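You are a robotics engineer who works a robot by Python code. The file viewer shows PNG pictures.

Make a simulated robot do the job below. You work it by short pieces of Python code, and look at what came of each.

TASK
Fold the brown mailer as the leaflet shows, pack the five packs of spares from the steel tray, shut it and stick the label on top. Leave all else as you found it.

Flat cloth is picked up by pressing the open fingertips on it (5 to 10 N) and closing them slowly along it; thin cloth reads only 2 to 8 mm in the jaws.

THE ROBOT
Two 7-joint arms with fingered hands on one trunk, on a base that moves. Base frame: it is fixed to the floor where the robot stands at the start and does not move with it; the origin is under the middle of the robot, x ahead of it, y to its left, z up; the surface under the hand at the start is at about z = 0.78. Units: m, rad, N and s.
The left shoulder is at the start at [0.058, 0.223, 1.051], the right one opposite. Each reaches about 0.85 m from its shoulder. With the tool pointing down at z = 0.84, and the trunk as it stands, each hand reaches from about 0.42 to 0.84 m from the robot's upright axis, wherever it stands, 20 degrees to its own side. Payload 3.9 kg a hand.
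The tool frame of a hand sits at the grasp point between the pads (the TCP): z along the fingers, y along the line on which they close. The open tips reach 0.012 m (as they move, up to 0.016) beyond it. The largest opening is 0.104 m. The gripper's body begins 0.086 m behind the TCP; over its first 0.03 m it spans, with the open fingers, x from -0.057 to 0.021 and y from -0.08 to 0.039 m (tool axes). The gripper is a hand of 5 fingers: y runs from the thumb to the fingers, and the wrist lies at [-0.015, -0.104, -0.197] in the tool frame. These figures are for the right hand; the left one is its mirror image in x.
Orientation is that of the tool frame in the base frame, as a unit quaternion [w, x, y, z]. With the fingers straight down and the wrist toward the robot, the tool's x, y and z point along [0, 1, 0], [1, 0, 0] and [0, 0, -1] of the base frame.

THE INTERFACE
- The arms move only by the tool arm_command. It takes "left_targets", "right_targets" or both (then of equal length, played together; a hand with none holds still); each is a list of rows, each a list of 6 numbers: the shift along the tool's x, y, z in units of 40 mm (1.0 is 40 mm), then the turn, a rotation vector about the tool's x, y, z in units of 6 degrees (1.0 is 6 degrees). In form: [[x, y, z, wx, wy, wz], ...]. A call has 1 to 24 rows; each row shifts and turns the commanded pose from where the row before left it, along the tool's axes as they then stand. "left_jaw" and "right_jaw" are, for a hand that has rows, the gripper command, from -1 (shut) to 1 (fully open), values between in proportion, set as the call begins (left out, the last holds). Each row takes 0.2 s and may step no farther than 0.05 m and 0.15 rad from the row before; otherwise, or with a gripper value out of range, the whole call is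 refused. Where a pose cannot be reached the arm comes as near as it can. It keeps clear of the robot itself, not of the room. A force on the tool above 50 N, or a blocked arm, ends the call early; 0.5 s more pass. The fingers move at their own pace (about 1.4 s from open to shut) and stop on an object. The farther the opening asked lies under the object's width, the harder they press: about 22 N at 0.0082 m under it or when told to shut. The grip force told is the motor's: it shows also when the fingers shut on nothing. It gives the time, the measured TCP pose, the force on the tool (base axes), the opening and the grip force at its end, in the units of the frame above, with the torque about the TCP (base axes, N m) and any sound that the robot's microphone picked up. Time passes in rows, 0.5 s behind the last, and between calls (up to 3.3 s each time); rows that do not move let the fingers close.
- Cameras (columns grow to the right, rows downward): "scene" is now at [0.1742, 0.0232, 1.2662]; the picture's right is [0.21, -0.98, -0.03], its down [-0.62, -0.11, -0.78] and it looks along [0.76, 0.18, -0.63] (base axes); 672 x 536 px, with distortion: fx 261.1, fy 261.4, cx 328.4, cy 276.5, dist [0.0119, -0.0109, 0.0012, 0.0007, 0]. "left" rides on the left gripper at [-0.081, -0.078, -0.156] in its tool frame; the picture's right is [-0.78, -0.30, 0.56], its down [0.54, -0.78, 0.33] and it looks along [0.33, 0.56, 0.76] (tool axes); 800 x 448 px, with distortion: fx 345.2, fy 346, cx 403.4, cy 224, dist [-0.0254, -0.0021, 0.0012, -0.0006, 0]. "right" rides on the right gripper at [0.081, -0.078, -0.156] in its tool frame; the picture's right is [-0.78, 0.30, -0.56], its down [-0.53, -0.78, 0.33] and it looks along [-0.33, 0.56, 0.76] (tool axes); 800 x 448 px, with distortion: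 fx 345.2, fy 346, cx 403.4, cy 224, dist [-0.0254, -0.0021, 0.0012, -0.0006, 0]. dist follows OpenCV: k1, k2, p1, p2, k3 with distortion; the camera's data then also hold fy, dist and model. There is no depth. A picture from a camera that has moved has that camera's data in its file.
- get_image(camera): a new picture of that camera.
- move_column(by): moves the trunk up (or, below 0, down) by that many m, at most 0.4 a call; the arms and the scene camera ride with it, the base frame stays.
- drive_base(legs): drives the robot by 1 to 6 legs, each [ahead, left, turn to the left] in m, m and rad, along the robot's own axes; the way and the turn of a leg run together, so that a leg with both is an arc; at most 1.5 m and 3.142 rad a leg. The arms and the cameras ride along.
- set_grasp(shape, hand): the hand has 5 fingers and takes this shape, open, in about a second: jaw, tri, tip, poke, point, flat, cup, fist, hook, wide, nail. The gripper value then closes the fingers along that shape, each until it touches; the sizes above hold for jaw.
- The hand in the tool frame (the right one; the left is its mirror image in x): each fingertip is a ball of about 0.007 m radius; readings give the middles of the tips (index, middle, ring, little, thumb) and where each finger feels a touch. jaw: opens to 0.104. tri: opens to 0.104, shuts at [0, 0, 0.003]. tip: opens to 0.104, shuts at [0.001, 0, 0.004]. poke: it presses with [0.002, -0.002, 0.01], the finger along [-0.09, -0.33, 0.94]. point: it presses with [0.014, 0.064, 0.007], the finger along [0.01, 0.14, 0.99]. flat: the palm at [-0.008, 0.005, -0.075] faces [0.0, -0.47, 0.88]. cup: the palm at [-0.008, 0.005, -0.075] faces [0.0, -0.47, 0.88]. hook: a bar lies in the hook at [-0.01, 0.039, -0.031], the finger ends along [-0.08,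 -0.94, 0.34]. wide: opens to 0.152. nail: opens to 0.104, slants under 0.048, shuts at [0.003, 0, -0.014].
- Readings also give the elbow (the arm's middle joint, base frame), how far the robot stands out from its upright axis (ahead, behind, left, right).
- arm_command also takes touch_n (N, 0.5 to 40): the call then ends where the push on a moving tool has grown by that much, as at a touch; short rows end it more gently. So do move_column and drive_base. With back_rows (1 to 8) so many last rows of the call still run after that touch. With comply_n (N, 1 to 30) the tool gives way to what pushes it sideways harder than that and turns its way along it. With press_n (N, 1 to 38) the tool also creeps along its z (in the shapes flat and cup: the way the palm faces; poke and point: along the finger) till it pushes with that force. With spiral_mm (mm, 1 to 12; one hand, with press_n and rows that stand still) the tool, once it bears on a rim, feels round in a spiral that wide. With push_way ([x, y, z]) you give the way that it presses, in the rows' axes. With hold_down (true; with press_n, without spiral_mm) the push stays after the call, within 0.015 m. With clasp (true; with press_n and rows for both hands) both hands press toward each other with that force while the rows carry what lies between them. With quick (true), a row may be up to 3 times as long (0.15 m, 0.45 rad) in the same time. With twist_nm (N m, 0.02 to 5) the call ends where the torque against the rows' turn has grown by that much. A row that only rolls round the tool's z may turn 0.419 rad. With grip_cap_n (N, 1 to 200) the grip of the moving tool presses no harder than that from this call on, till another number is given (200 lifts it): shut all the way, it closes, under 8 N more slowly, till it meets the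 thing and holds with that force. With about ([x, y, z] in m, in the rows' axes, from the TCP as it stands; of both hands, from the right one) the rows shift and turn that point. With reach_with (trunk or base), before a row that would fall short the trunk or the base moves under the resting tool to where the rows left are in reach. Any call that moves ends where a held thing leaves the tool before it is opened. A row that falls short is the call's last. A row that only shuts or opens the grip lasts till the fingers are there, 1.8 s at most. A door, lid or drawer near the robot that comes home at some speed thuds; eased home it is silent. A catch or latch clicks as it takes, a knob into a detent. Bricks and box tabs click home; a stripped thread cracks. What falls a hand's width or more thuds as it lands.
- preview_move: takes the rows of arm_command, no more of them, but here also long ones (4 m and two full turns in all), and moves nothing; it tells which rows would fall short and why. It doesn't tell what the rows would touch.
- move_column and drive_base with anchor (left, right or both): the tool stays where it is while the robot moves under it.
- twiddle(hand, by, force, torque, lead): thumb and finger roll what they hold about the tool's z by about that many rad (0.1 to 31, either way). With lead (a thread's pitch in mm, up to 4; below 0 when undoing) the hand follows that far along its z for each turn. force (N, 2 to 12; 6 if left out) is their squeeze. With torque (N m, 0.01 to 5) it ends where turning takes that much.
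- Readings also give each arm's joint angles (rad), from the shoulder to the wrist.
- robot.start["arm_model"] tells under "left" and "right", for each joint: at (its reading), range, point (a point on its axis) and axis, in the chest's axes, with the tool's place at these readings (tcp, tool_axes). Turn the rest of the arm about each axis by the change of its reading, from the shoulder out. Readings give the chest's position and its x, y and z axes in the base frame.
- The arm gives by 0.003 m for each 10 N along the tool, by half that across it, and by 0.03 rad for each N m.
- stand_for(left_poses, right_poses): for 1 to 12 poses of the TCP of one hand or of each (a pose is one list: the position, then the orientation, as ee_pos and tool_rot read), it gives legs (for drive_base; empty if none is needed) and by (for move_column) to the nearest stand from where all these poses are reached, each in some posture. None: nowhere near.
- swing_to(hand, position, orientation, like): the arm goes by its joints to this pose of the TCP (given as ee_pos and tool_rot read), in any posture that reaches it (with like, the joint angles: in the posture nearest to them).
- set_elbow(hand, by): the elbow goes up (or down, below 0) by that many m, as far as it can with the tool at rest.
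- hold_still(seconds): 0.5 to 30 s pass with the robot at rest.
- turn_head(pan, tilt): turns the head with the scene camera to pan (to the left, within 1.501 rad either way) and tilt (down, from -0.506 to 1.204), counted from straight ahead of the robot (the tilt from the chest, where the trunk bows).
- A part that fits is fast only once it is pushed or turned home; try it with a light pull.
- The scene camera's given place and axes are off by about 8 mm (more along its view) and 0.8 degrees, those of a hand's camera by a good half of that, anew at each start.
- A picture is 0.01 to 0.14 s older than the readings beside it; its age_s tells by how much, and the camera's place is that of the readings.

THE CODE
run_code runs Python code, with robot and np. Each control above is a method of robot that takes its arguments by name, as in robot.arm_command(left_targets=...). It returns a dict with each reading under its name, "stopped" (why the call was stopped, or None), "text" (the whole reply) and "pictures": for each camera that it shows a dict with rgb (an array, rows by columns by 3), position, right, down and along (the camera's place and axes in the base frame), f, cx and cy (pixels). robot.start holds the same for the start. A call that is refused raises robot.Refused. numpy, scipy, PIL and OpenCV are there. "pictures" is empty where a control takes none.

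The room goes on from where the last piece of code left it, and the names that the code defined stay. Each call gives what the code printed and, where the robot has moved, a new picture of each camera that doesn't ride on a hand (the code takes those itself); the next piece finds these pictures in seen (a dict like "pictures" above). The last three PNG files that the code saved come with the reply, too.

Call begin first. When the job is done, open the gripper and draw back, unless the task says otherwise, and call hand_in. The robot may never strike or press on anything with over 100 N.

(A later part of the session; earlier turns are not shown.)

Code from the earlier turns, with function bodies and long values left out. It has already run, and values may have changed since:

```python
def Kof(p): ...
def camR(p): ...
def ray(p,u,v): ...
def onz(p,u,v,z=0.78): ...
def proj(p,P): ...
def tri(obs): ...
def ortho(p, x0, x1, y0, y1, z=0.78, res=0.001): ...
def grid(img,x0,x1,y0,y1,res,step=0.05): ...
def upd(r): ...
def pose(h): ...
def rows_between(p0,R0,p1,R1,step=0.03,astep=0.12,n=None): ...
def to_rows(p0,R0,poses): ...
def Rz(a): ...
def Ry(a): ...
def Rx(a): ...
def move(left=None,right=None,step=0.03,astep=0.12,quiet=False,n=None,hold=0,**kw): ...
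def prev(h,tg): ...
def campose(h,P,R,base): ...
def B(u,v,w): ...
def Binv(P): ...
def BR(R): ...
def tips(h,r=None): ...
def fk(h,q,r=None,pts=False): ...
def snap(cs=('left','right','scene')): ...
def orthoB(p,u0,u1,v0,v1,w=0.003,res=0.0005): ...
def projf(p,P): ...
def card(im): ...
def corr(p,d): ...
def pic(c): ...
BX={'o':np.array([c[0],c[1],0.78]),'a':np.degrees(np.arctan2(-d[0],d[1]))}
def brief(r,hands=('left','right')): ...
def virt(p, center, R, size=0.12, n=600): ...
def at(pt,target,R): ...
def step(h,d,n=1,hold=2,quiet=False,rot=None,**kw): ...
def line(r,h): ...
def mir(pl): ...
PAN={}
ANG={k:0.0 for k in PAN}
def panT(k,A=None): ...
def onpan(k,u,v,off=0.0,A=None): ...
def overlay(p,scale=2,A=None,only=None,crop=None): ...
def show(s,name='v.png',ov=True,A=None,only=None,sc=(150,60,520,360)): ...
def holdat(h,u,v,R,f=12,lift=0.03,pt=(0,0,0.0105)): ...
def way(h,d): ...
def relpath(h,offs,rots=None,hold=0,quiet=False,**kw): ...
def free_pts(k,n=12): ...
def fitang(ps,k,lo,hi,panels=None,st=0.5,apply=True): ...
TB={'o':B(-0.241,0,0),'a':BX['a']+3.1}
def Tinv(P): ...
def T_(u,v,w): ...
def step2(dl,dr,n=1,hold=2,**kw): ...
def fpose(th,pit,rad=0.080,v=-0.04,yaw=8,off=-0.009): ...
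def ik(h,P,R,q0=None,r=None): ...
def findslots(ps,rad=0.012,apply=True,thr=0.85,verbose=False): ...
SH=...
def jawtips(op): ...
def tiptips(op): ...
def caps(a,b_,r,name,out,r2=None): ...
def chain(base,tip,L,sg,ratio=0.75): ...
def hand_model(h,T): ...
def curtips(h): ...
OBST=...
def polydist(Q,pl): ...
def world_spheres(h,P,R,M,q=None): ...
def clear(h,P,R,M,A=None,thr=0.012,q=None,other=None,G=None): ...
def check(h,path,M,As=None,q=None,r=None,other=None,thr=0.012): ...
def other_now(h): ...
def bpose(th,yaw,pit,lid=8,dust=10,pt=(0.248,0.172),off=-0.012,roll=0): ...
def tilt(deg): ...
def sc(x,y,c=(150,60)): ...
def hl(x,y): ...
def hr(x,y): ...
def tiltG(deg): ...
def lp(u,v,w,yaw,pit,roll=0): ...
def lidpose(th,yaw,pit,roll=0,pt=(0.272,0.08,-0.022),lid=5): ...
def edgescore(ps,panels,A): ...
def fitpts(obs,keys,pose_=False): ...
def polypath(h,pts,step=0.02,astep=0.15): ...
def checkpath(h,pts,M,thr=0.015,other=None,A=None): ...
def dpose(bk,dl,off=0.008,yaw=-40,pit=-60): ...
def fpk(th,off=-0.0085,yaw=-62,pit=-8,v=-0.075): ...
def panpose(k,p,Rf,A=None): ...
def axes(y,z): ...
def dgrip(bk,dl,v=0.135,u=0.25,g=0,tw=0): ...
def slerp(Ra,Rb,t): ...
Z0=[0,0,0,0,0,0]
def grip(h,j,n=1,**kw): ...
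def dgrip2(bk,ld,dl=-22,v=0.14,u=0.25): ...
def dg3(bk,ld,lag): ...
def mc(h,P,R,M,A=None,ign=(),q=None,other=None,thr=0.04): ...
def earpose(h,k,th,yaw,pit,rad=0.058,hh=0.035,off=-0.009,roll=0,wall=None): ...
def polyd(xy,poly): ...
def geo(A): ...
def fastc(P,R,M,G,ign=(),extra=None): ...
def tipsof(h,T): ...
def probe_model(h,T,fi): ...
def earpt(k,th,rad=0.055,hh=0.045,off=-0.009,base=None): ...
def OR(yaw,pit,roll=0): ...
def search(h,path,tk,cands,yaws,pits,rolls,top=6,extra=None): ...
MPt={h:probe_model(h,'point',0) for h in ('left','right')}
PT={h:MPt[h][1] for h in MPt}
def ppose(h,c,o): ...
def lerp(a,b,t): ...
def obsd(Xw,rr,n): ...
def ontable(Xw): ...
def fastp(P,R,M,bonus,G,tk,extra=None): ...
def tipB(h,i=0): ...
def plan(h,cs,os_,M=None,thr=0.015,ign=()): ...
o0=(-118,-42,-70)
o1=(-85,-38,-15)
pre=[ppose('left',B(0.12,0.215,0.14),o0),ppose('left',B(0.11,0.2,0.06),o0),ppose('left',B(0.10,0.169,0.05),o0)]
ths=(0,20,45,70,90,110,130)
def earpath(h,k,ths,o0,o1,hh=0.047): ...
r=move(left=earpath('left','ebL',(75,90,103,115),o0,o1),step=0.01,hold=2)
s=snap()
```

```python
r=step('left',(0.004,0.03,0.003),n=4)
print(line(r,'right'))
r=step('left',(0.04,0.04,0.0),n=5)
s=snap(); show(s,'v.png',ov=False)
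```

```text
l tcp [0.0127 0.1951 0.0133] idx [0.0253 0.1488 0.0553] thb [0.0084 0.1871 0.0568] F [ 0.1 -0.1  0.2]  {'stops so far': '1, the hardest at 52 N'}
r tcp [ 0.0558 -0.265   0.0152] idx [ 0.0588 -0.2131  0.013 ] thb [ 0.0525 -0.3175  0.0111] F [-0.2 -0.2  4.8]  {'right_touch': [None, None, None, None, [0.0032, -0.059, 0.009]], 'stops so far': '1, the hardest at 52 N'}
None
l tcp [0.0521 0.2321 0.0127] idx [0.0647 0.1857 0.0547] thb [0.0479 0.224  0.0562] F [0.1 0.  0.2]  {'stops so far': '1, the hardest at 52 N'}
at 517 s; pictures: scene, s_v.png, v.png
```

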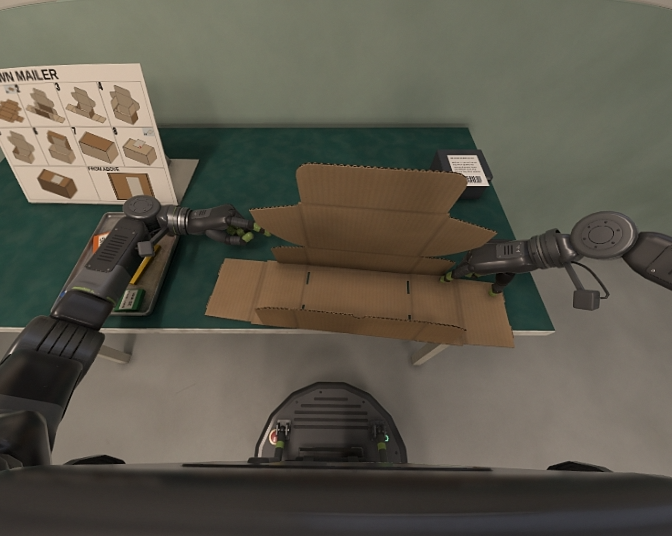

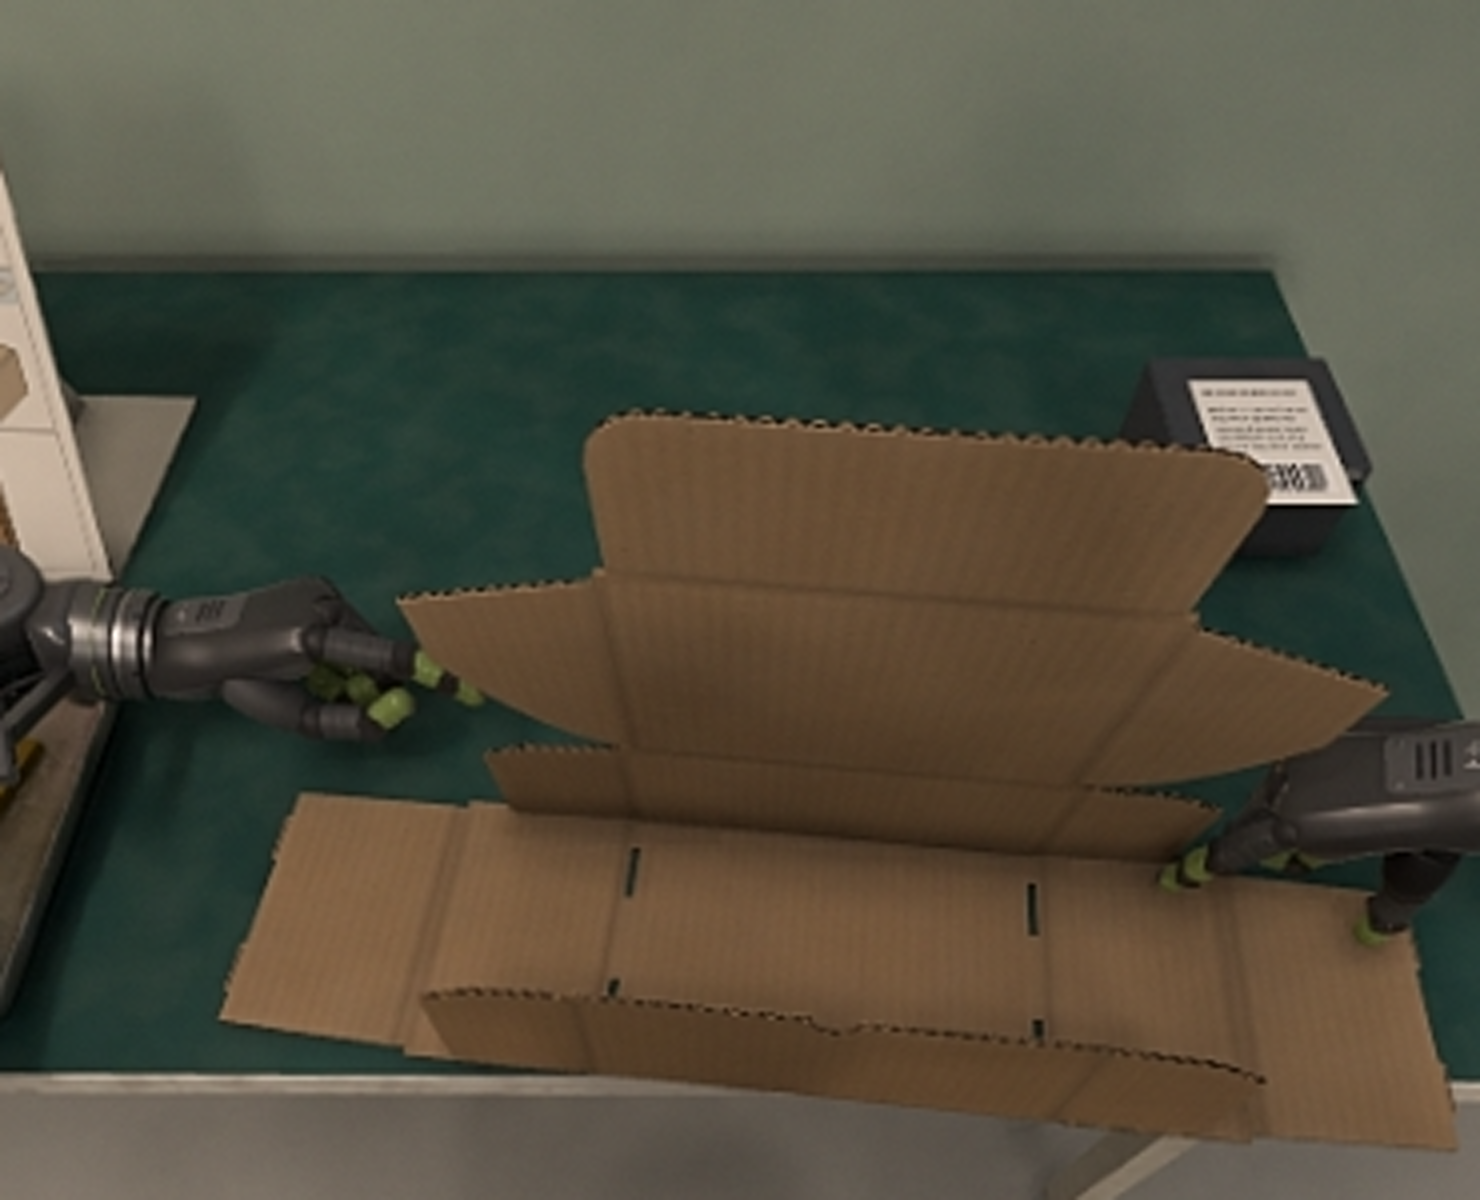

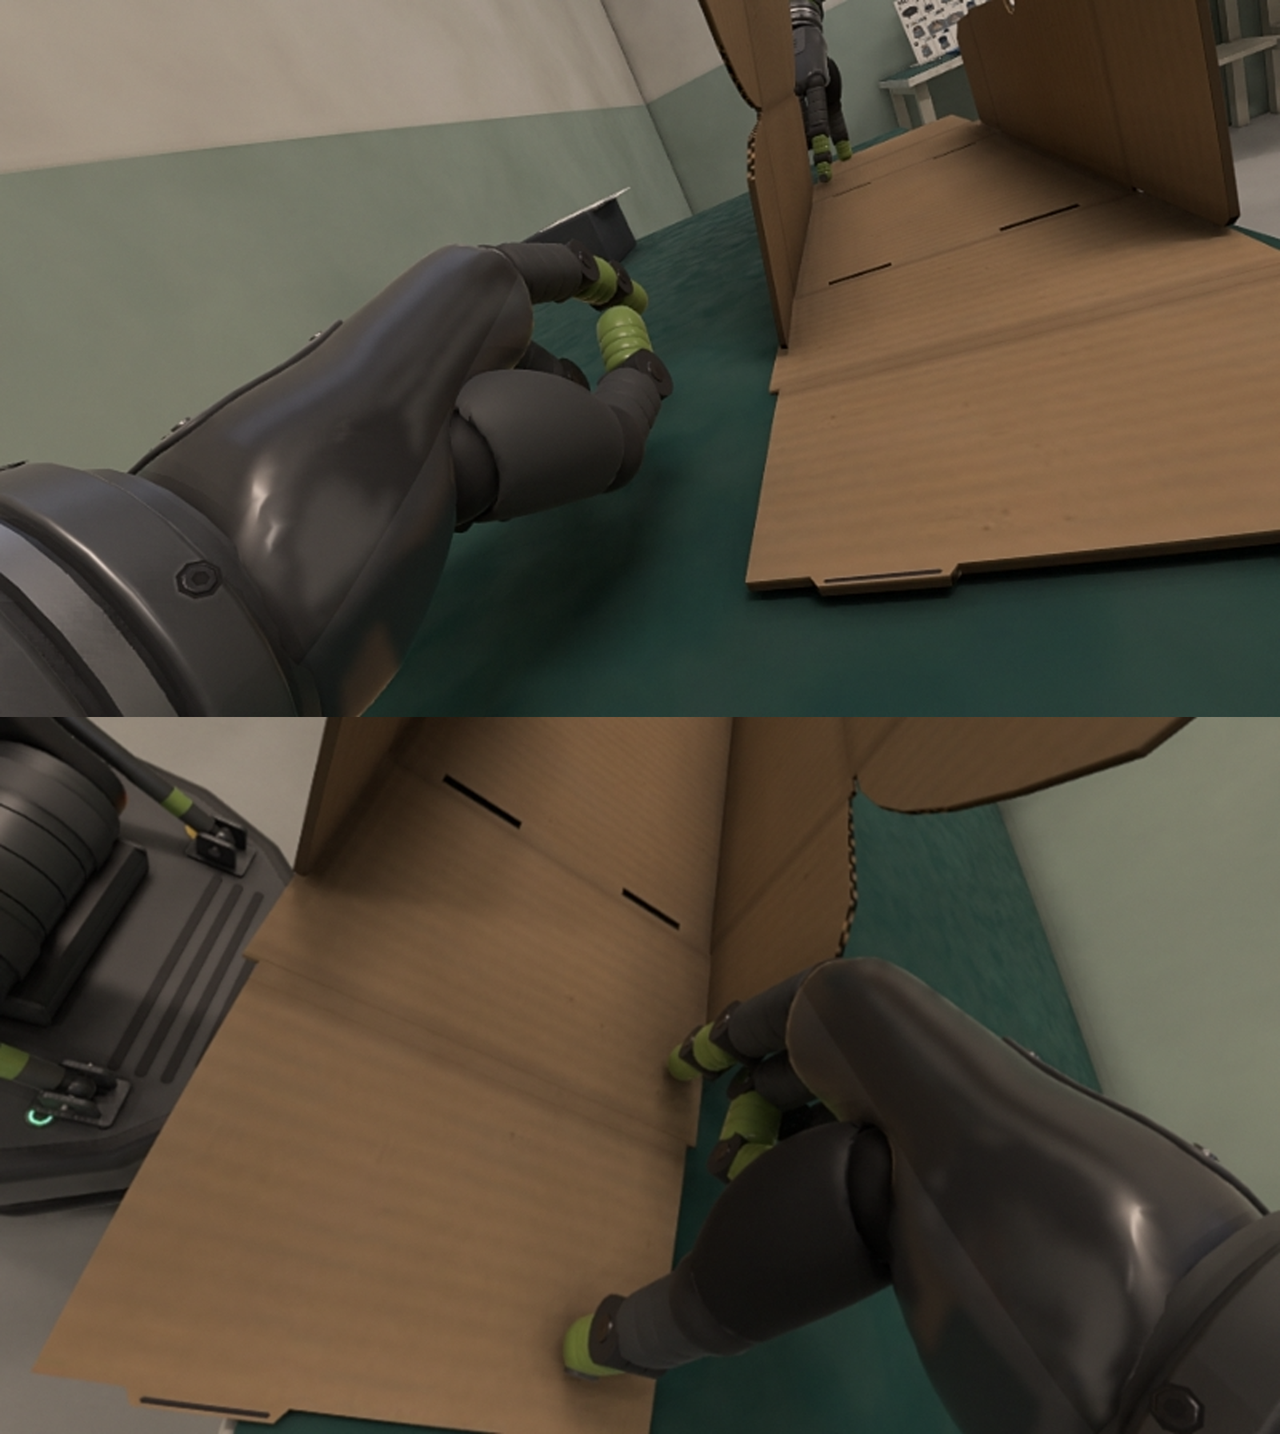

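```python
def setBX(pairs):
    a=np.array([p[0] for p in pairs],float); b=np.array([p[1][:2] for p in pairs])
    am,bm=a.mean(0),b.mean(0); H=(a-am).T@(b-bm); ang=np.arctan2(H[0,1]-H[1,0],H[0,0]+H[1,1])
    R2=np.array([[np.cos(ang),-np.sin(ang)],[np.sin(ang),np.cos(ang)]]); o=bm-R2@am
    BX['o']=np.array([o[0],o[1],0.78]); BX['a']=np.degrees(ang)
    print('res',np.round(np.linalg.norm(a@R2.T+o-b,axis=1),4),'table',np.round(Tinv(BX['o']),3),'yaw',round(BX['a']-TB['a'],1))
print(sc(633,871),hl(860,274),hr(482,801))
def z3(o,w=0.003):
    return onz(*o,z=0.78+w) if len(o)==3 else None
setBX([((0.0405,0.1118),z3(sc(633,871))),((0.0405,-0.1118),z3(sc(1031,908))),((-0.0405,-0.1118),z3(hr(482,801))),((0.0405,-0.1118),z3(hr(650,909)))])
print(fitang(s,'back',85,110,['back','ebL','ebR','lid','tuck','dR'])); print(fitang(s,'front',85,105,['front','efL','efR']))
show(s,'v.png')
```

```text
({'position': array([0.1515786 , 0.28871464, 1.29958444]), 'right': array([-0.16018253, -0.98704866, -0.00415415]), 'down': array([-0.86108227,  0.14179743, -0.4882245 ]), 'along': array([ 0.48248272, -0.07463063, -0.87266279]), 'f': 261.1, 'cx': 328.4, 'cy': 276.5, 'fy': 261.4, 'dist': array([ 0.0119, -0.0109,  0.0012,  0.0007,  0.    ]), 'model': 'radial', 'age_s': 0.049, 'rgb': array([[[170, 157, 139],
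        [170, 157, 139],
        [170, 156, 138],
        ...,
        [144, 134, 119],
        [143, 132, 118],
        [143, 132, 117]],

       [[170, 156, 139],
        [170, 156, 139],
        [169, 155, 137],
        ...,
        [144, 134, 119],
        [143, 133, 118],
        [144, 134, 119]],

       [[172, 157, 140],
        [172, 158, 140],
        [171, 156, 139],
        ...,
        [144, 133, 118],
        [143, 133, 118],
        [143, 133, 118]],

       ...,

       [[ 60,  55,  50],
        [ 61,  55,  51],
        [ 59,  54,  50],
        ...,
        [ 53,  50,  50],
        [ 53,  50,  52],
        [ 54,  50,  52]],

       [[ 61,  56,  51],
        [ 60,  55,  50],
        [ 61,  55,  52],
        ...,
        [ 54,  51,  52],
        [ 53,  50,  51],
        [ 54,  49,  51]],

       [[ 61,  56,  52],
        [ 61,  56,  51],
        [ 62,  56,  52],
        ...,
        [ 54,  51,  52],
        [ 54,  50,  52],
        [ 55,  50,  52]]], shape=(536, 672, 3), dtype=uint8), 'cam': 'scene'}, 307.875, 277.375) ({'position': array([0.49937131, 0.57745755, 0.88186162]), 'right': array([-0.90677727, -0.05982561, -0.4171725 ]), 'down': array([ 0.36791911,  0.37061486, -0.85285835]), 'along': array([ 0.20555737, -0.92683965, -0.31415646]), 'f': 345.2, 'cx': 403.4, 'cy': 224.0, 'fy': 346.0, 'dist': array([-0.0254, -0.0021,  0.0012, -0.0006,  0.    ]), 'model': 'radial', 'age_s': 0.037, 'rgb': array([[[162, 150, 135],
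        [163, 151, 136],
        [163, 152, 136],
        ...,
        [ 82,  74,  60],
        [ 81,  73,  59],
        [ 78,  70,  58]],

       [[163, 150, 135],
        [163, 150, 135],
        [163, 151, 135],
        ...,
        [ 80,  72,  59],
        [ 80,  73,  59],
        [ 76,  69,  56]],

       [[163, 150, 134],
        [163, 151, 135],
        [163, 150, 135],
        ...,
        [ 81,  73,  60],
        [ 80,  73,  60],
        [ 80,  74,  60]],

       ...,

       [[ 67,  62,  59],
        [ 70,  65,  62],
        [ 70,  66,  63],
        ...,
        [ 42,  63,  55],
        [ 42,  64,  56],
        [ 43,  64,  56]],

       [[ 70,  66,  63],
        [ 70,  66,  62],
        [ 69,  65,  62],
        ...,
        [ 42,  63,  56],
        [ 43,  64,  57],
        [ 42,  63,  56]],

       [[ 69,  64,  61],
        [ 70,  65,  62],
        [ 71,  67,  64],
        ...,
        [ 41,  64,  56],
        [ 42,  64,  57],
        [ 42,  64,  56]]], shape=(448, 800, 3), dtype=uint8), 'cam': 'left'}, 537.3125, 171.0625) ({'position': array([ 0.25333241, -0.08294028,  0.93999483]), 'right': array([ 0.8164135 , -0.08343645,  0.57143109]), 'down': array([ 0.1461828 , -0.92750261, -0.34426647]), 'along': array([ 0.55870545,  0.36456479, -0.74494746]), 'f': 345.2, 'cx': 403.4, 'cy': 224.0, 'fy': 346.0, 'dist': array([-0.0254, -0.0021,  0.0012, -0.0006,  0.    ]), 'model': 'radial', 'age_s': 0.017, 'rgb': array([[[ 13,  11,  11],
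        [ 14,  13,  12],
        [ 14,  13,  11],
        ...,
        [125, 128, 108],
        [124, 126, 106],
        [127, 128, 108]],

       [[ 15,  14,  13],
        [ 14,  13,  11],
        [ 14,  14,  11],
        ...,
        [126, 127, 108],
        [126, 128, 108],
        [128, 128, 108]],

       [[ 14,  14,  13],
        [ 14,  14,  12],
        [ 13,  14,  12],
        ...,
        [126, 127, 108],
        [127, 127, 108],
        [126, 127, 107]],

       ...,

       [[122, 113, 103],
        [121, 112, 101],
        [121, 112, 102],
        ...,
        [ 40,  38,  36],
        [ 38,  36,  35],
        [ 39,  36,  36]],

       [[123, 115, 105],
        [122, 113, 103],
        [123, 113, 103],
        ...,
        [ 38,  35,  34],
        [ 37,  35,  34],
        [ 36,  34,  33]],

       [[124, 114, 105],
        [124, 114, 104],
        [123, 113, 102],
        ...,
        [ 37,  35,  34],
        [ 37,  36,  34],
        [ 36,  34,  33]]], shape=(448, 800, 3), dtype=uint8), 'cam': 'right'}, 301.0625, 52.3125)
res [0.0005 0.0011 0.0002 0.0007] table [ 0.068 -0.06   0.   ] yaw -5.8
back -> 101.0 score 80.1 median 35.6
101.0
front -> 91.5 score 33.6 median 19.2
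91.5
at 517 s; pictures: s_v.png, v.png
```

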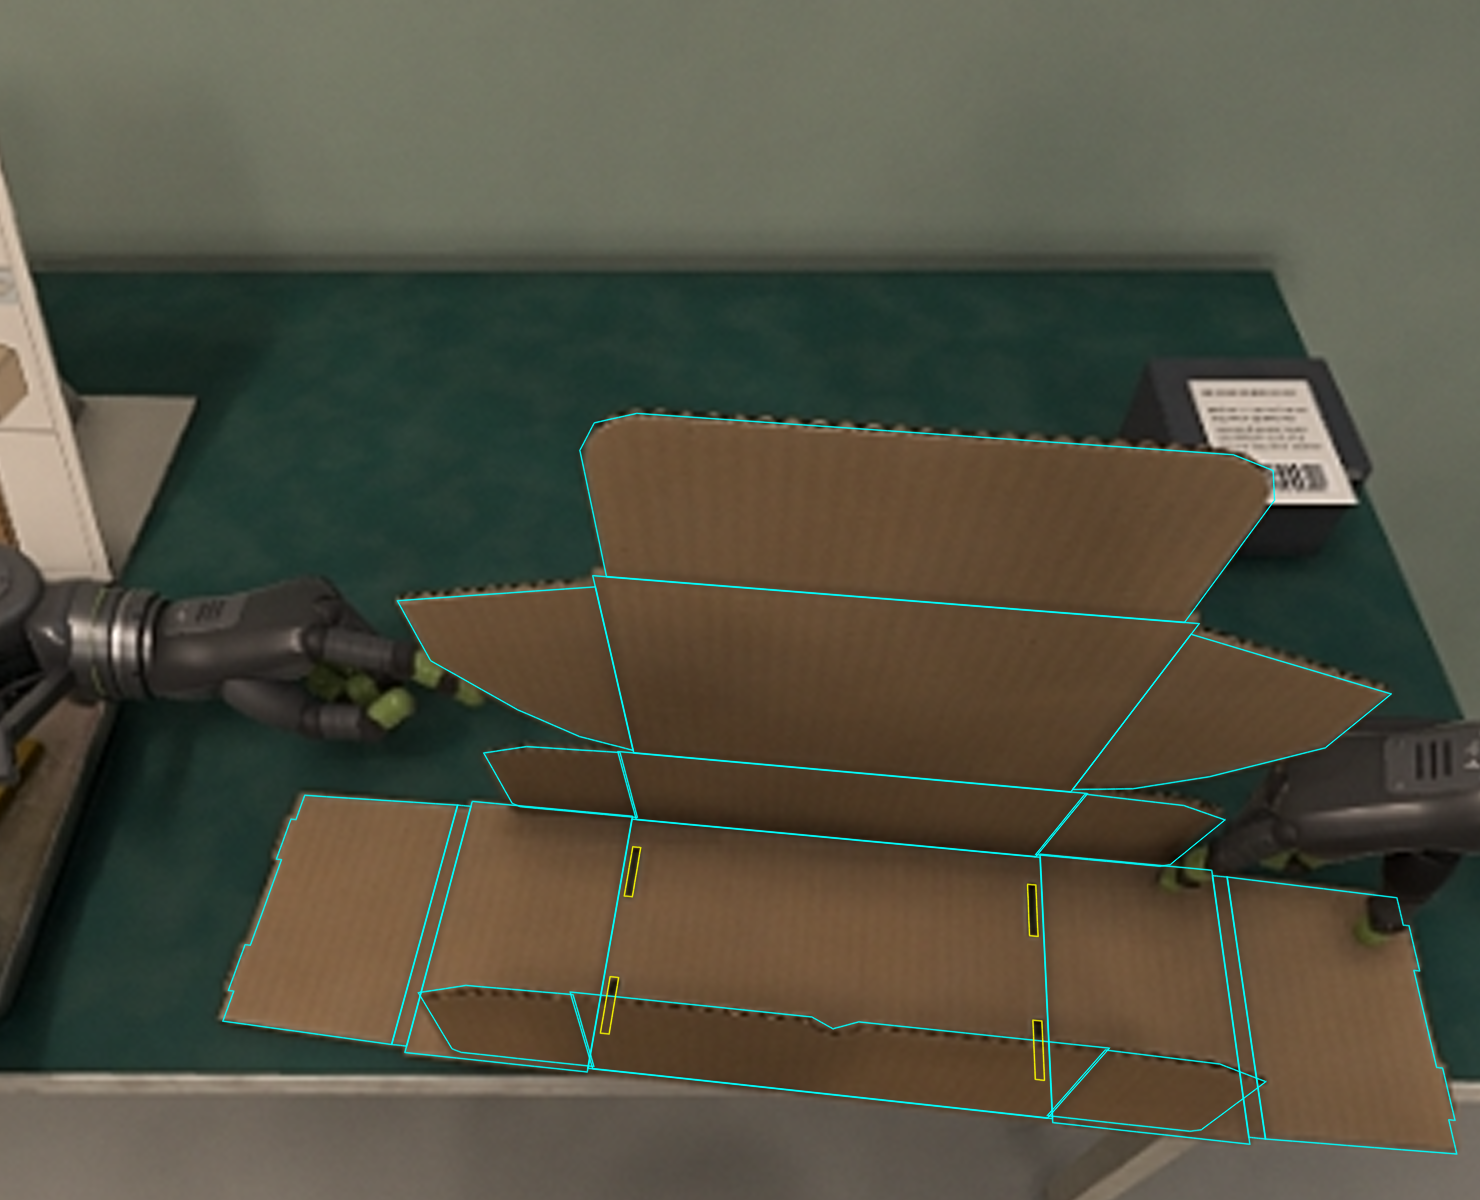

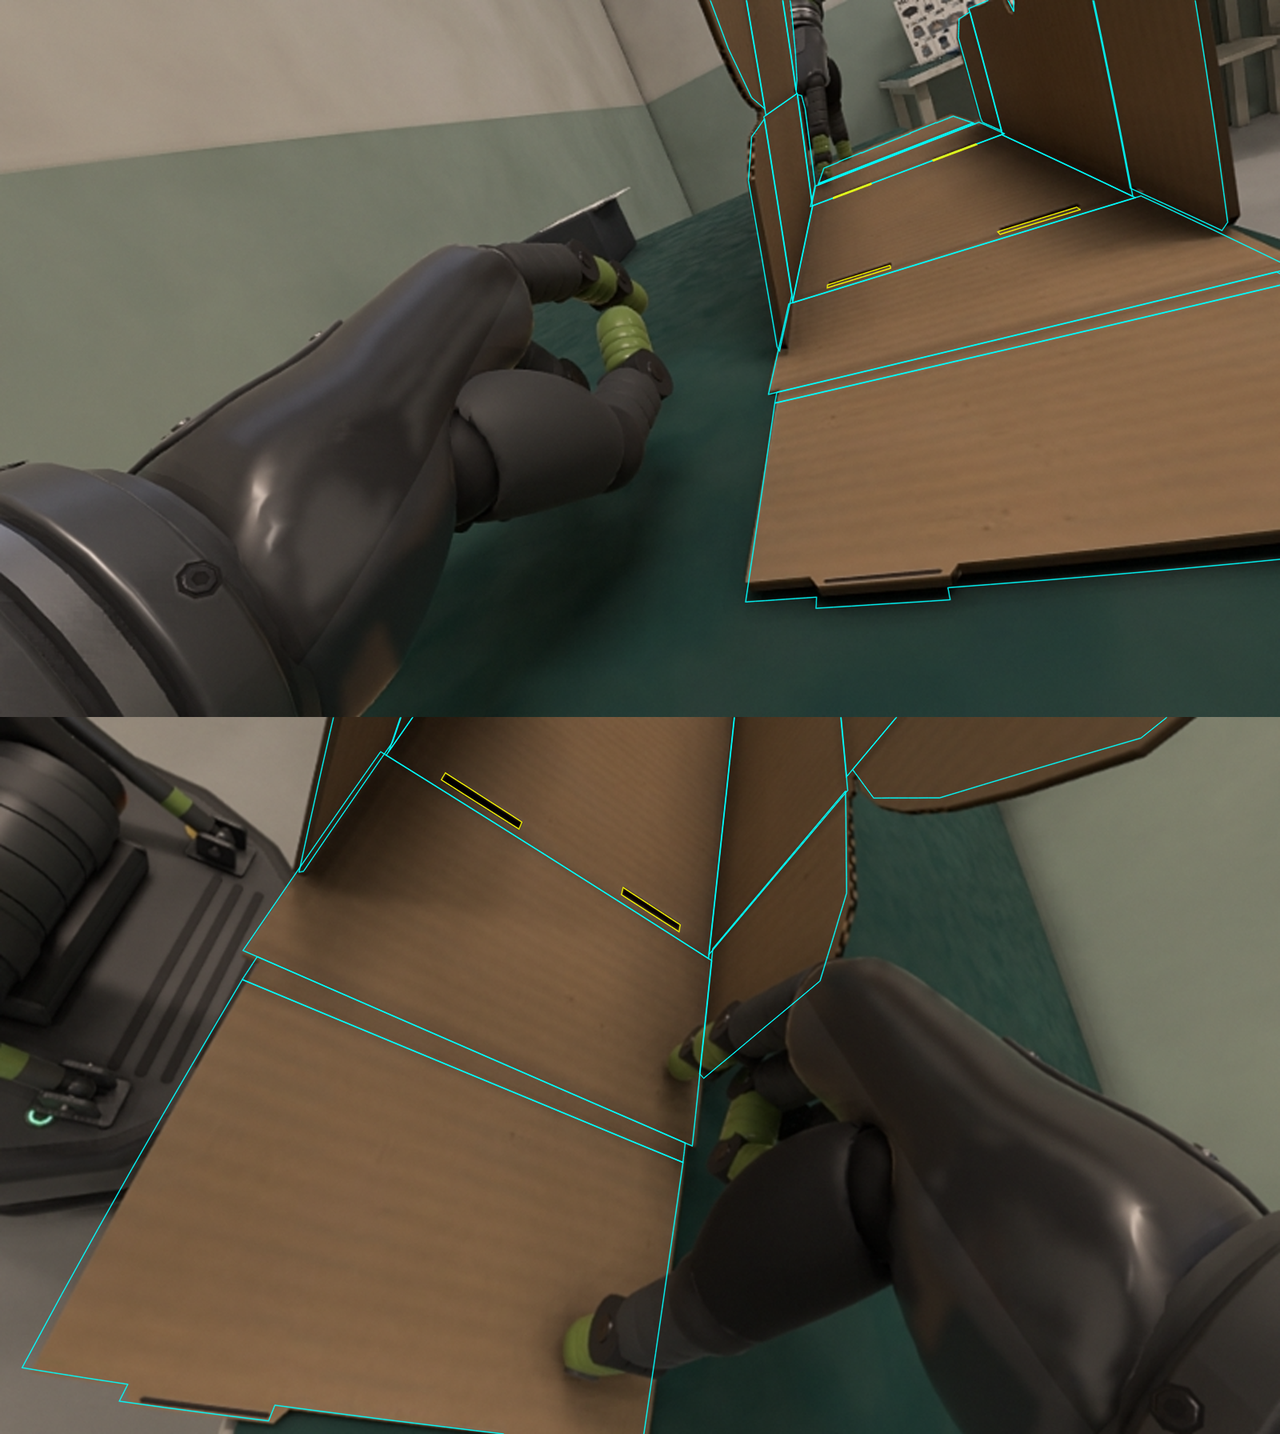

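```python
P,R=pose('right'); print([np.round(Binv(P+R@np.array(t)),3) for t in r['right_fingertips']])
SH['point'][4]=[0.0201,0.0321,-0.0253]
ANG['back']=91; ANG['front']=93
def earpt2(k,th,dw=0,rad=0.06,hh=0.03,off=-0.009,base=None):
    A=dict(base or ANG); A[k]=th
    wk='front' if k[1]=='f' else 'back'
    lim=90+np.degrees(np.arcsin(min(1,0.0035/max(1e-6,0.073*np.sin(np.radians(th))))))
    A[wk]=min(A[wk]+dw,lim)
    su=-1 if k[1]=='f' else 1; sv=1 if k[2]=='L' else -1
    return B(*onpan(k,su*(0.0755+hh),sv*(0.114+rad),off,A)),A
for ths in ((0,20,45,70,95,130),(0,20,45),(45,70,95,130)):
    print(ths)
    path=[earpt2('ebL',th,dw=8 if th>0 else 0) for th in ths]
    search('left',path,['ebL'],[('point',0),('tip',0),('tip',4),('jaw',4),('flat',1)],range(-45,-151,-15),(0,-15,-30,-45,-60,-75),(-105,-90,-75,-60,-45,-30,-15,0,30),top=3)
```

```text
[array([ 0.063, -0.186,  0.013]), array([ 0.06 , -0.244,  0.063]), array([ 0.077, -0.25 ,  0.071]), array([ 0.088, -0.254,  0.077]), array([ 0.044, -0.289,  0.011])]
(0, 20, 45, 70, 95, 130)
point 0 (np.float64(12.5), -135, -45, -90, 'thumb3/ebL@0')
point 0 (np.float64(12.2), -135, -30, -75, 'index2/ebL@5')
point 0 (np.float64(11.9), -120, -30, -45, 'index2/ebL@0')
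tip 0 (np.float64(4.1), -135, -30, -75, 'thumb3/oL@5')
tip 0 (np.float64(2.1), -150, -30, -90, 'index1/ebL@5')
tip 0 (np.float64(1.1), -135, -60, -90, 'thumb3/efL@4')
tip 4 (np.float64(5.8), -75, -60, -90, 'thumb3/ebL@0')
tip 4 (np.float64(3.5), -75, -45, -90, 'thumb2/ebL@0')
tip 4 (np.float64(1.7), -105, -60, -75, 'middle3/back@5')
jaw 4 (np.float64(6.8), -105, -60, -75, 'palm/dL@5')
jaw 4 (np.float64(5.8), -90, -60, -75, 'palm/dL@5')
jaw 4 (np.float64(5.7), -75, -60, -75, 'thumb2/ebL@0')
flat 1 (np.float64(-0.8), -120, -15, -60, 'thumb2/efL@4')
flat 1 (np.float64(-0.9), -105, -30, -45, 'thumb2/efL@4')
flat 1 (np.float64(-1.0), -135, -15, -75, 'index3/ebL@3')
(0, 20, 45)
point 0 (np.float64(14.6), -135, -15, 0, 'index3/ebL@1')
point 0 (np.float64(14.6), -135, -30, -45, 'index3/ebL@1')
point 0 (np.float64(14.6), -150, -15, -15, 'index3/ebL@1')
tip 0 (np.float64(14.6), -135, -45, -90, 'index3/ebL@1')
tip 0 (np.float64(14.6), -135, -60, -105, 'index3/ebL@1')
tip 0 (np.float64(14.6), -150, -45, -90, 'index3/ebL@1')
tip 4 (np.float64(13.3), -120, -45, -60, 'thumb3/ebL@1')
tip 4 (np.float64(13.3), -120, -45, -75, 'thumb3/ebL@0')
tip 4 (np.float64(13.3), -120, -45, -90, 'thumb3/ebL@0')
jaw 4 (np.float64(13.3), -120, -45, -60, 'thumb3/ebL@1')
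jaw 4 (np.float64(13.3), -120, -45, -75, 'thumb3/ebL@0')
jaw 4 (np.float64(13.3), -120, -60, -60, 'thumb3/ebL@0')
flat 1 (np.float64(4.0), -60, -30, -15, 'middle3/ebL@0')
flat 1 (np.float64(3.6), -60, -15, -15, 'middle2/ebL@0')
flat 1 (np.float64(3.5), -75, -30, -30, 'middle2/ebL@0')
(45, 70, 95, 130)
point 0 (np.float64(14.6), -105, -30, -60, 'index3/ebL@0')
point 0 (np.float64(14.5), -120, -30, -75, 'index2/ebL@3')
point 0 (np.float64(14.3), -120, -30, -60, 'index2/ebL@3')
tip 0 (np.float64(6.8), -135, -15, -75, 'index1/ebL@3')
tip 0 (np.float64(4.1), -135, -30, -75, 'thumb3/oL@3')
tip 0 (np.float64(2.9), -120, -15, -60, 'thumb3/oL@3')
tip 4 (np.float64(10.2), -60, -45, -90, 'wrist/efL@3')
tip 4 (np.float64(7.4), -90, -60, 30, 'middle2/ebL@0')
tip 4 (np.float64(7.2), -45, -30, -90, 'thumb2/ebL@0')
jaw 4 (np.float64(13.3), -75, -60, 30, 'thumb3/ebL@0')
jaw 4 (np.float64(13.3), -90, -60, 30, 'thumb3/ebL@0')
jaw 4 (np.float64(11.2), -75, -45, 30, 'thumb2/ebL@0')
flat 1 (np.float64(-0.8), -120, -15, -60, 'thumb2/efL@2')
flat 1 (np.float64(-0.9), -105, -30, -45, 'thumb2/efL@2')
flat 1 (np.float64(-1.0), -135, -15, -75, 'index3/ebL@1')
at 517 s; pictures: none, as the robot has not moved
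```

```python
r=step('right',(0,0,0.005),quiet=True)
r=step('right',(-0.004,-0.04,0.002),n=4)
Rr=OR(88,0)
MTr=hand_model('right',tiptips(0.09))
pts=[(B(0.0,-0.30,0.08),Rr),(B(-0.02,-0.26,0.13),Rr),(B(-0.028,-0.05,0.13),Rr),(B(-0.028,-0.05,0.03),Rr)]
print(checkpath('right',pts,MTr,thr=0.015,A=dict(ANG,back=98,front=96)))
s=snap(); print(findslots(s,rad=0.006,thr=0.88)); print(fitang(s,'back',80,110,['back','ebL','ebR','lid','tuck','dR'])); print(fitang(s,'front',85,105,['front','efL','efR']))
show(s,'v.png')
```

```text
r tcp [ 0.0501 -0.2792  0.0192] idx [ 0.0594 -0.228   0.0175] thb [ 0.0402 -0.3308  0.0137] F [ 0.3 -0.2  0.1]  {'stops so far': '1, the hardest at 52 N'}
  11 [-0.022 -0.203  0.13 ]  palm/dR:12 little1/dR:13
  12 [-0.023 -0.184  0.13 ]  palm/dR:10 little1/dR:12
  13 [-0.024 -0.165  0.13 ]  palm/dR:9 little1/dR:11
  14 [-0.024 -0.145  0.13 ]  palm/dR:10 little1/dR:12
  15 [-0.025 -0.126  0.13 ]  palm/dR:11 palm/lid:11 little1/dR:13 little1/lid:13
  16 [-0.026 -0.107  0.13 ]  palm/lid:12 palm/dR:13 little1/lid:13 palm/tuck:14
  17 [-0.027 -0.088  0.13 ]  palm/lid:12 palm/tuck:14 little1/lid:14
  18 [-0.027 -0.069  0.13 ]  palm/lid:13 palm/tuck:15 little1/lid:15
  19 [-0.028 -0.05   0.13 ]  palm/lid:14
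  23 [-0.028 -0.05   0.05 ]  wrist/dR:13
  24 [-0.028 -0.05   0.03 ]  wrist/dR:9
path checked, 11 remarks; end q [ 1.24  0.99 -1.51  2.26  1.34 -0.86 -0.21]
11
slots 4 shift [ 0.0001 -0.0013] turn 0.06 res 0.0037
None
back -> 101.0 score 86.4 median 34.3
101.0
front -> 92.0 score 32.2 median 18.0
92.0
at 519 s; pictures: scene, s_v.png, v.png
```

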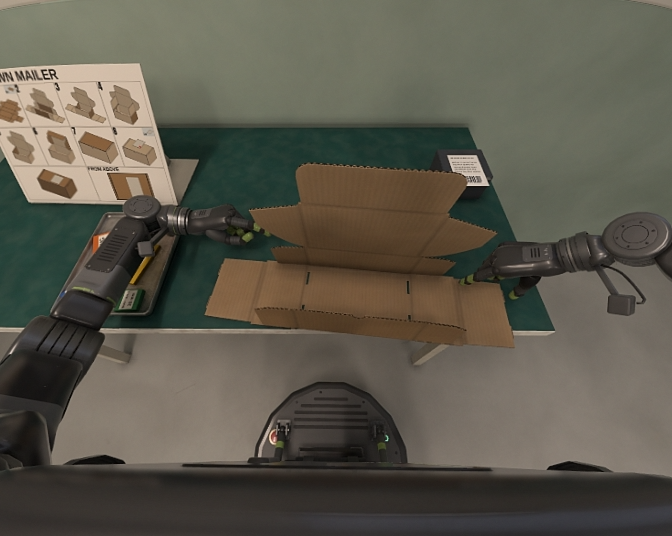

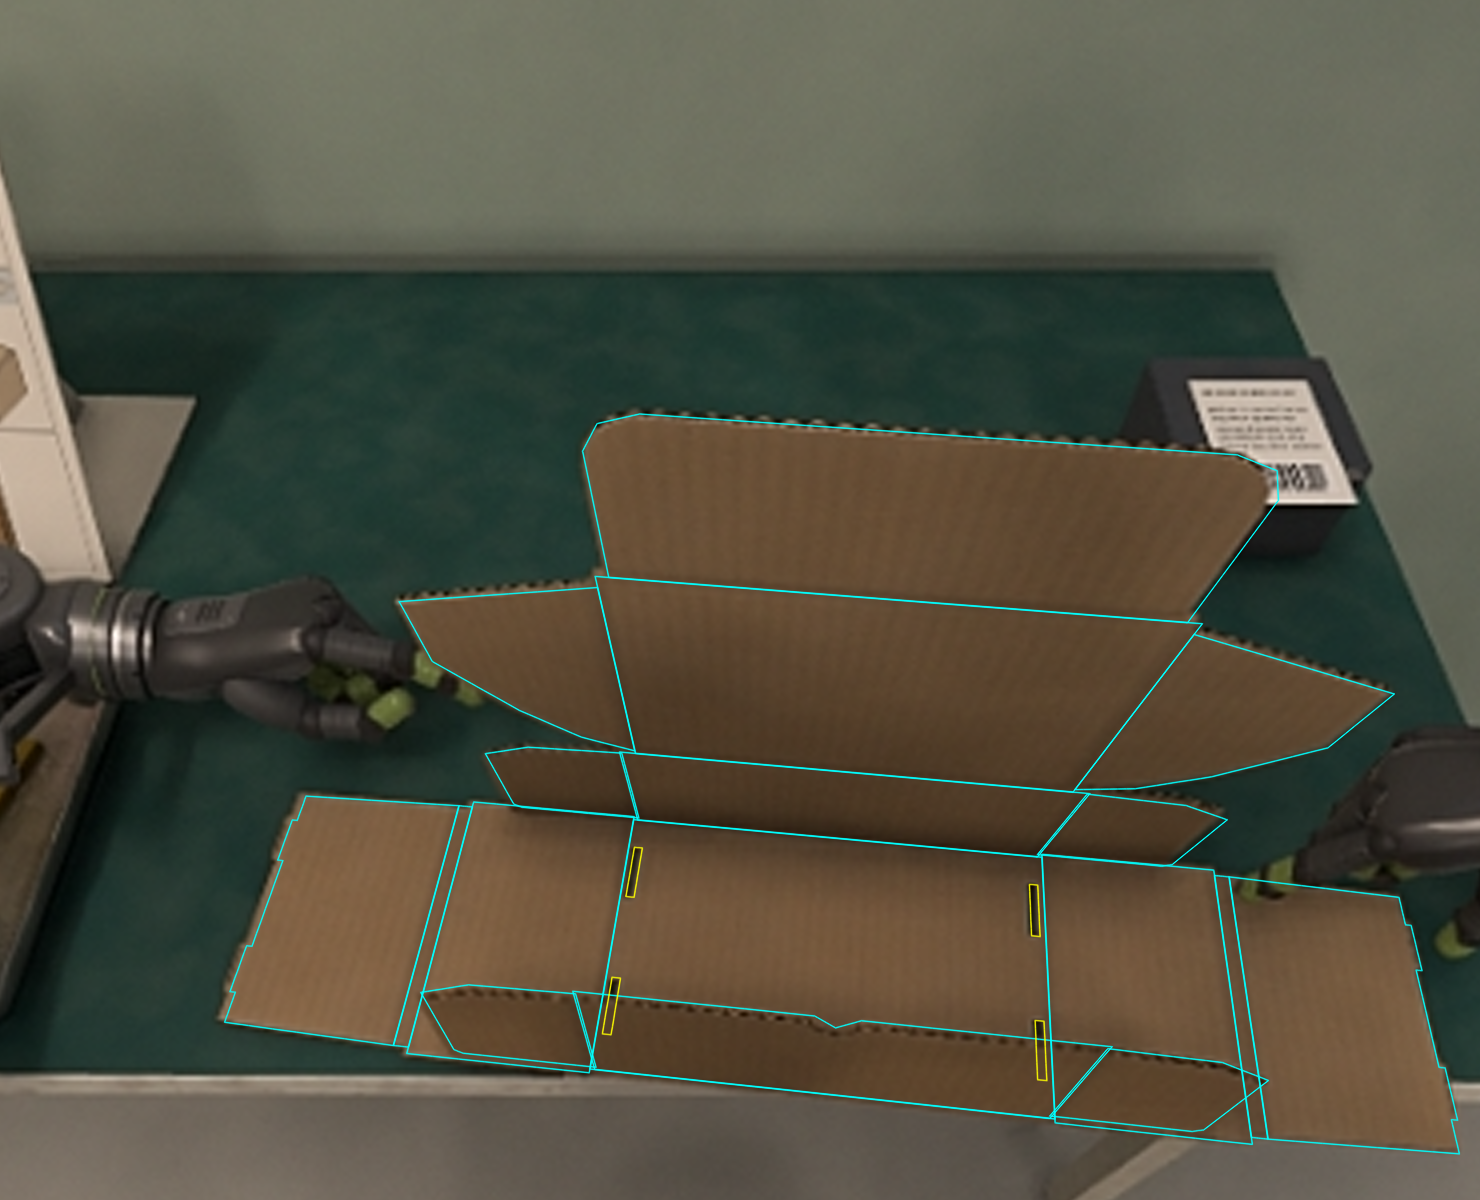

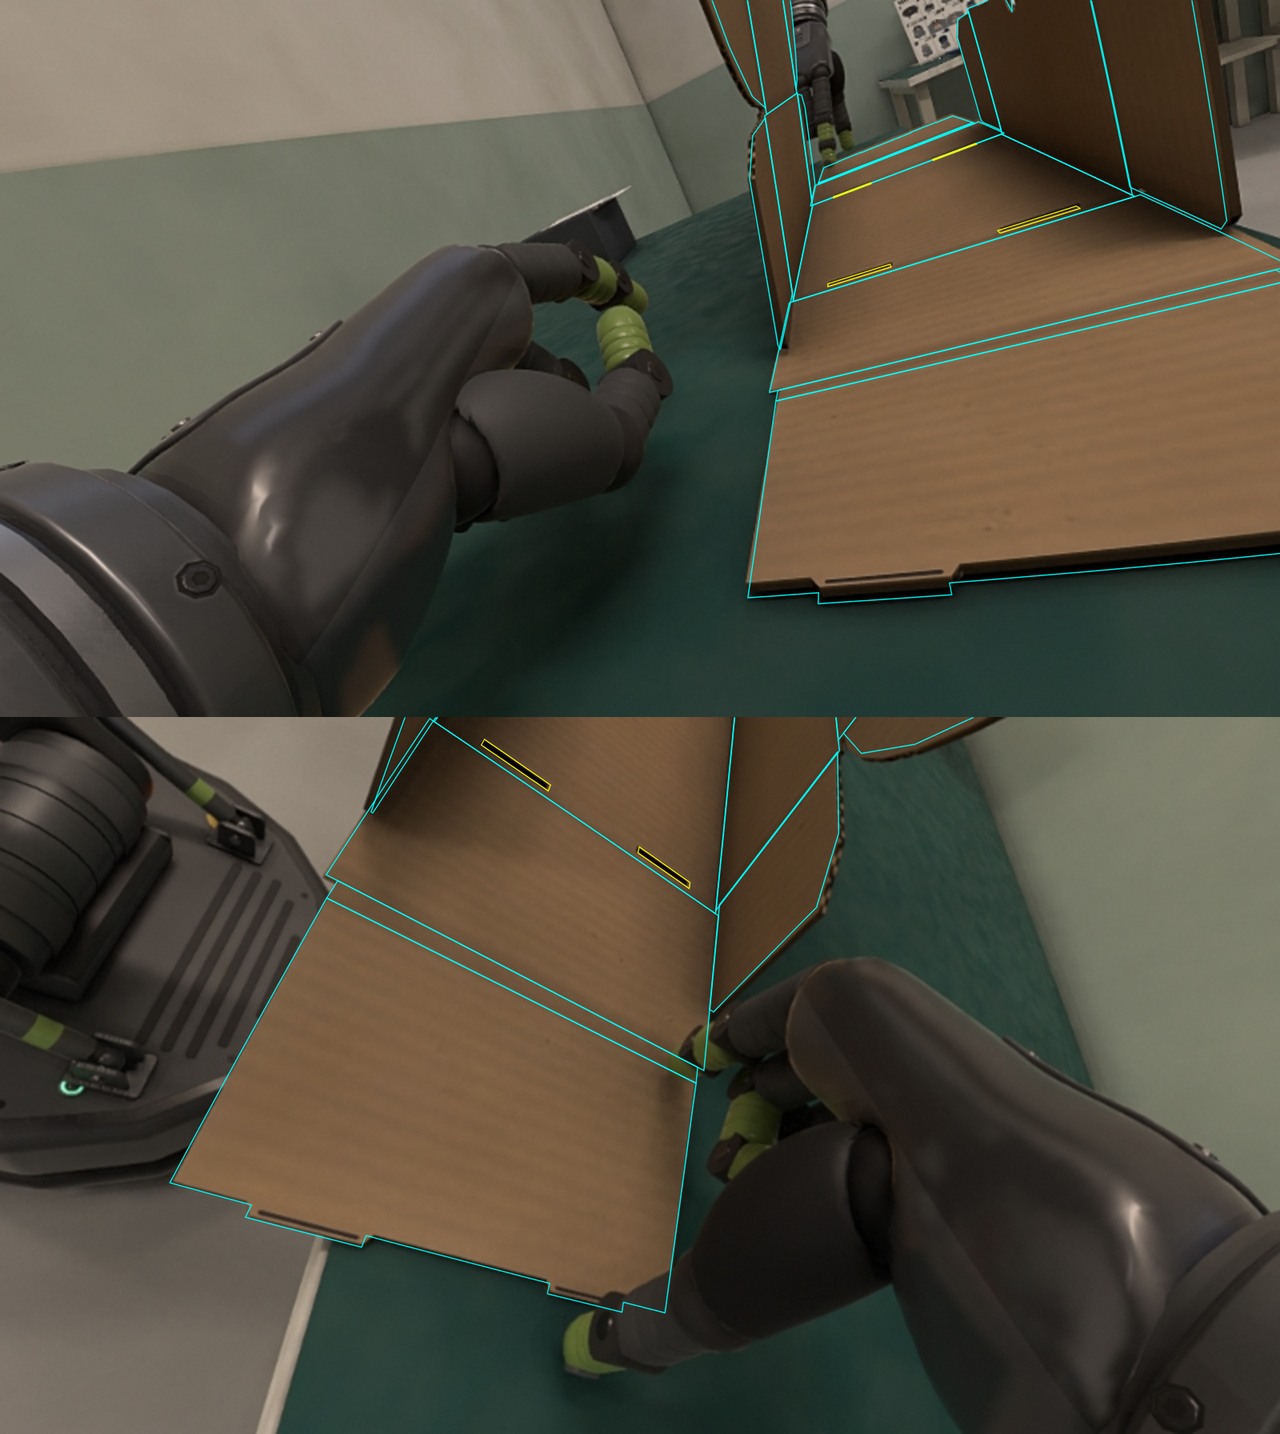

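```python
ANG['back']=100.5; ANG['front']=90.5
Rr=OR(72,0)
pts=[(B(-0.01,-0.30,0.08),OR(82,0)),(B(-0.035,-0.26,0.13),Rr),(B(-0.03,-0.045,0.13),Rr),(B(-0.024,-0.045,0.06),Rr),(B(-0.024,-0.045,0.025),Rr)]
n=checkpath('right',pts,MTr,thr=0.01,other=other_now('left'))
if n<3:
    r=move(right=pts,step=0.025,hold=1)
    r=step('right',(0,0,-0.016),n=4,hold=0,touch_n=2)
    r=robot.arm_command(right_targets=[Z0]*10,press_n=16,hold_down=True); upd(r); line(r,'right')
    s=snap(); show(s,'v.png')
```

```text
13 [-0.033 -0.162  0.13 ]  palm/dR:7
  14 [-0.032 -0.143  0.13 ]  palm/dR:5 little1/dR:8
  15 [-0.032 -0.123  0.13 ]  palm/dR:5 little1/dR:7 palm/lid:9
  16 [-0.031 -0.104  0.13 ]  palm/lid:4 palm/dR:5 little1/lid:7 little1/dR:7
  17 [-0.031 -0.084  0.13 ]  palm/lid:4 little1/lid:7 palm/tuck:9
  18 [-0.03  -0.065  0.13 ]  palm/lid:4 little1/lid:6 palm/tuck:9
  19 [-0.03  -0.045  0.13 ]  palm/lid:3 little1/lid:6 palm/tuck:8
  20 [-0.029 -0.045  0.113]  palm/lid:5 little1/lid:7
  21 [-0.027 -0.045  0.095]  palm/lid:6 little1/lid:9
  22 [-0.025 -0.045  0.078]  palm/lid:8
  23 [-0.024 -0.045  0.06 ]  palm/lid:9
path checked, 11 remarks; end q [ 1.16  0.99 -1.47  2.33  1.01 -0.9   0.23]
at 519 s; pictures: none, as the robot has not moved
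```

```python
pts=[(B(-0.01,-0.30,0.08),OR(82,0)),(B(-0.045,-0.26,0.13),Rr),(B(-0.04,-0.045,0.13),Rr),(B(-0.026,-0.045,0.10),Rr),(B(-0.024,-0.045,0.025),Rr)]
n=checkpath('right',pts,MTr,thr=0.004,other=other_now('left'))
if n<1:
    r=move(right=pts,step=0.025,hold=1)
    r=step('right',(0,0,-0.016),n=4,hold=0,touch_n=2)
    r=robot.arm_command(right_targets=[Z0]*10,press_n=16,hold_down=True); upd(r); line(r,'right')
    s=snap(); show(s,'v.png')
```

```text
path checked, 0 remarks; end q [ 1.27  0.99 -1.59  2.33  1.01 -0.85  0.28]
t=524.9 stopped=None
 right tcp=[-0.0263 -0.0424  0.026 ] idx=[-0.0108  0.0071  0.0221] thb=[-0.0428 -0.0925  0.0227] F=[-0.3  0.1 -1.3] op=0.0928 gf=0.1
  stops so far: 1, the hardest at 52 N
r tcp [-0.0259 -0.0429  0.0126] idx [-0.0106  0.0054  0.0088] thb [-0.0417 -0.0918  0.0096] F [-0.6 -0.3  0.4] STOP {'stops so far': '1, the hardest at 52 N'}
r tcp [-0.0264 -0.0418  0.0128] idx [-0.0099  0.0078  0.0085] thb [-0.0422 -0.0924  0.0097] F [-0.3 -0.5 15.2]  {'right_still pressing with': 16, 'right_touch': [[0.0013, 0.0538, 0.01], None, None, None, [0.0028, -0.058, 0.0087]], 'stops so far': '1, the hardest at 52 N'}
at 529 s; pictures: scene, s_v.png, v.png
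```

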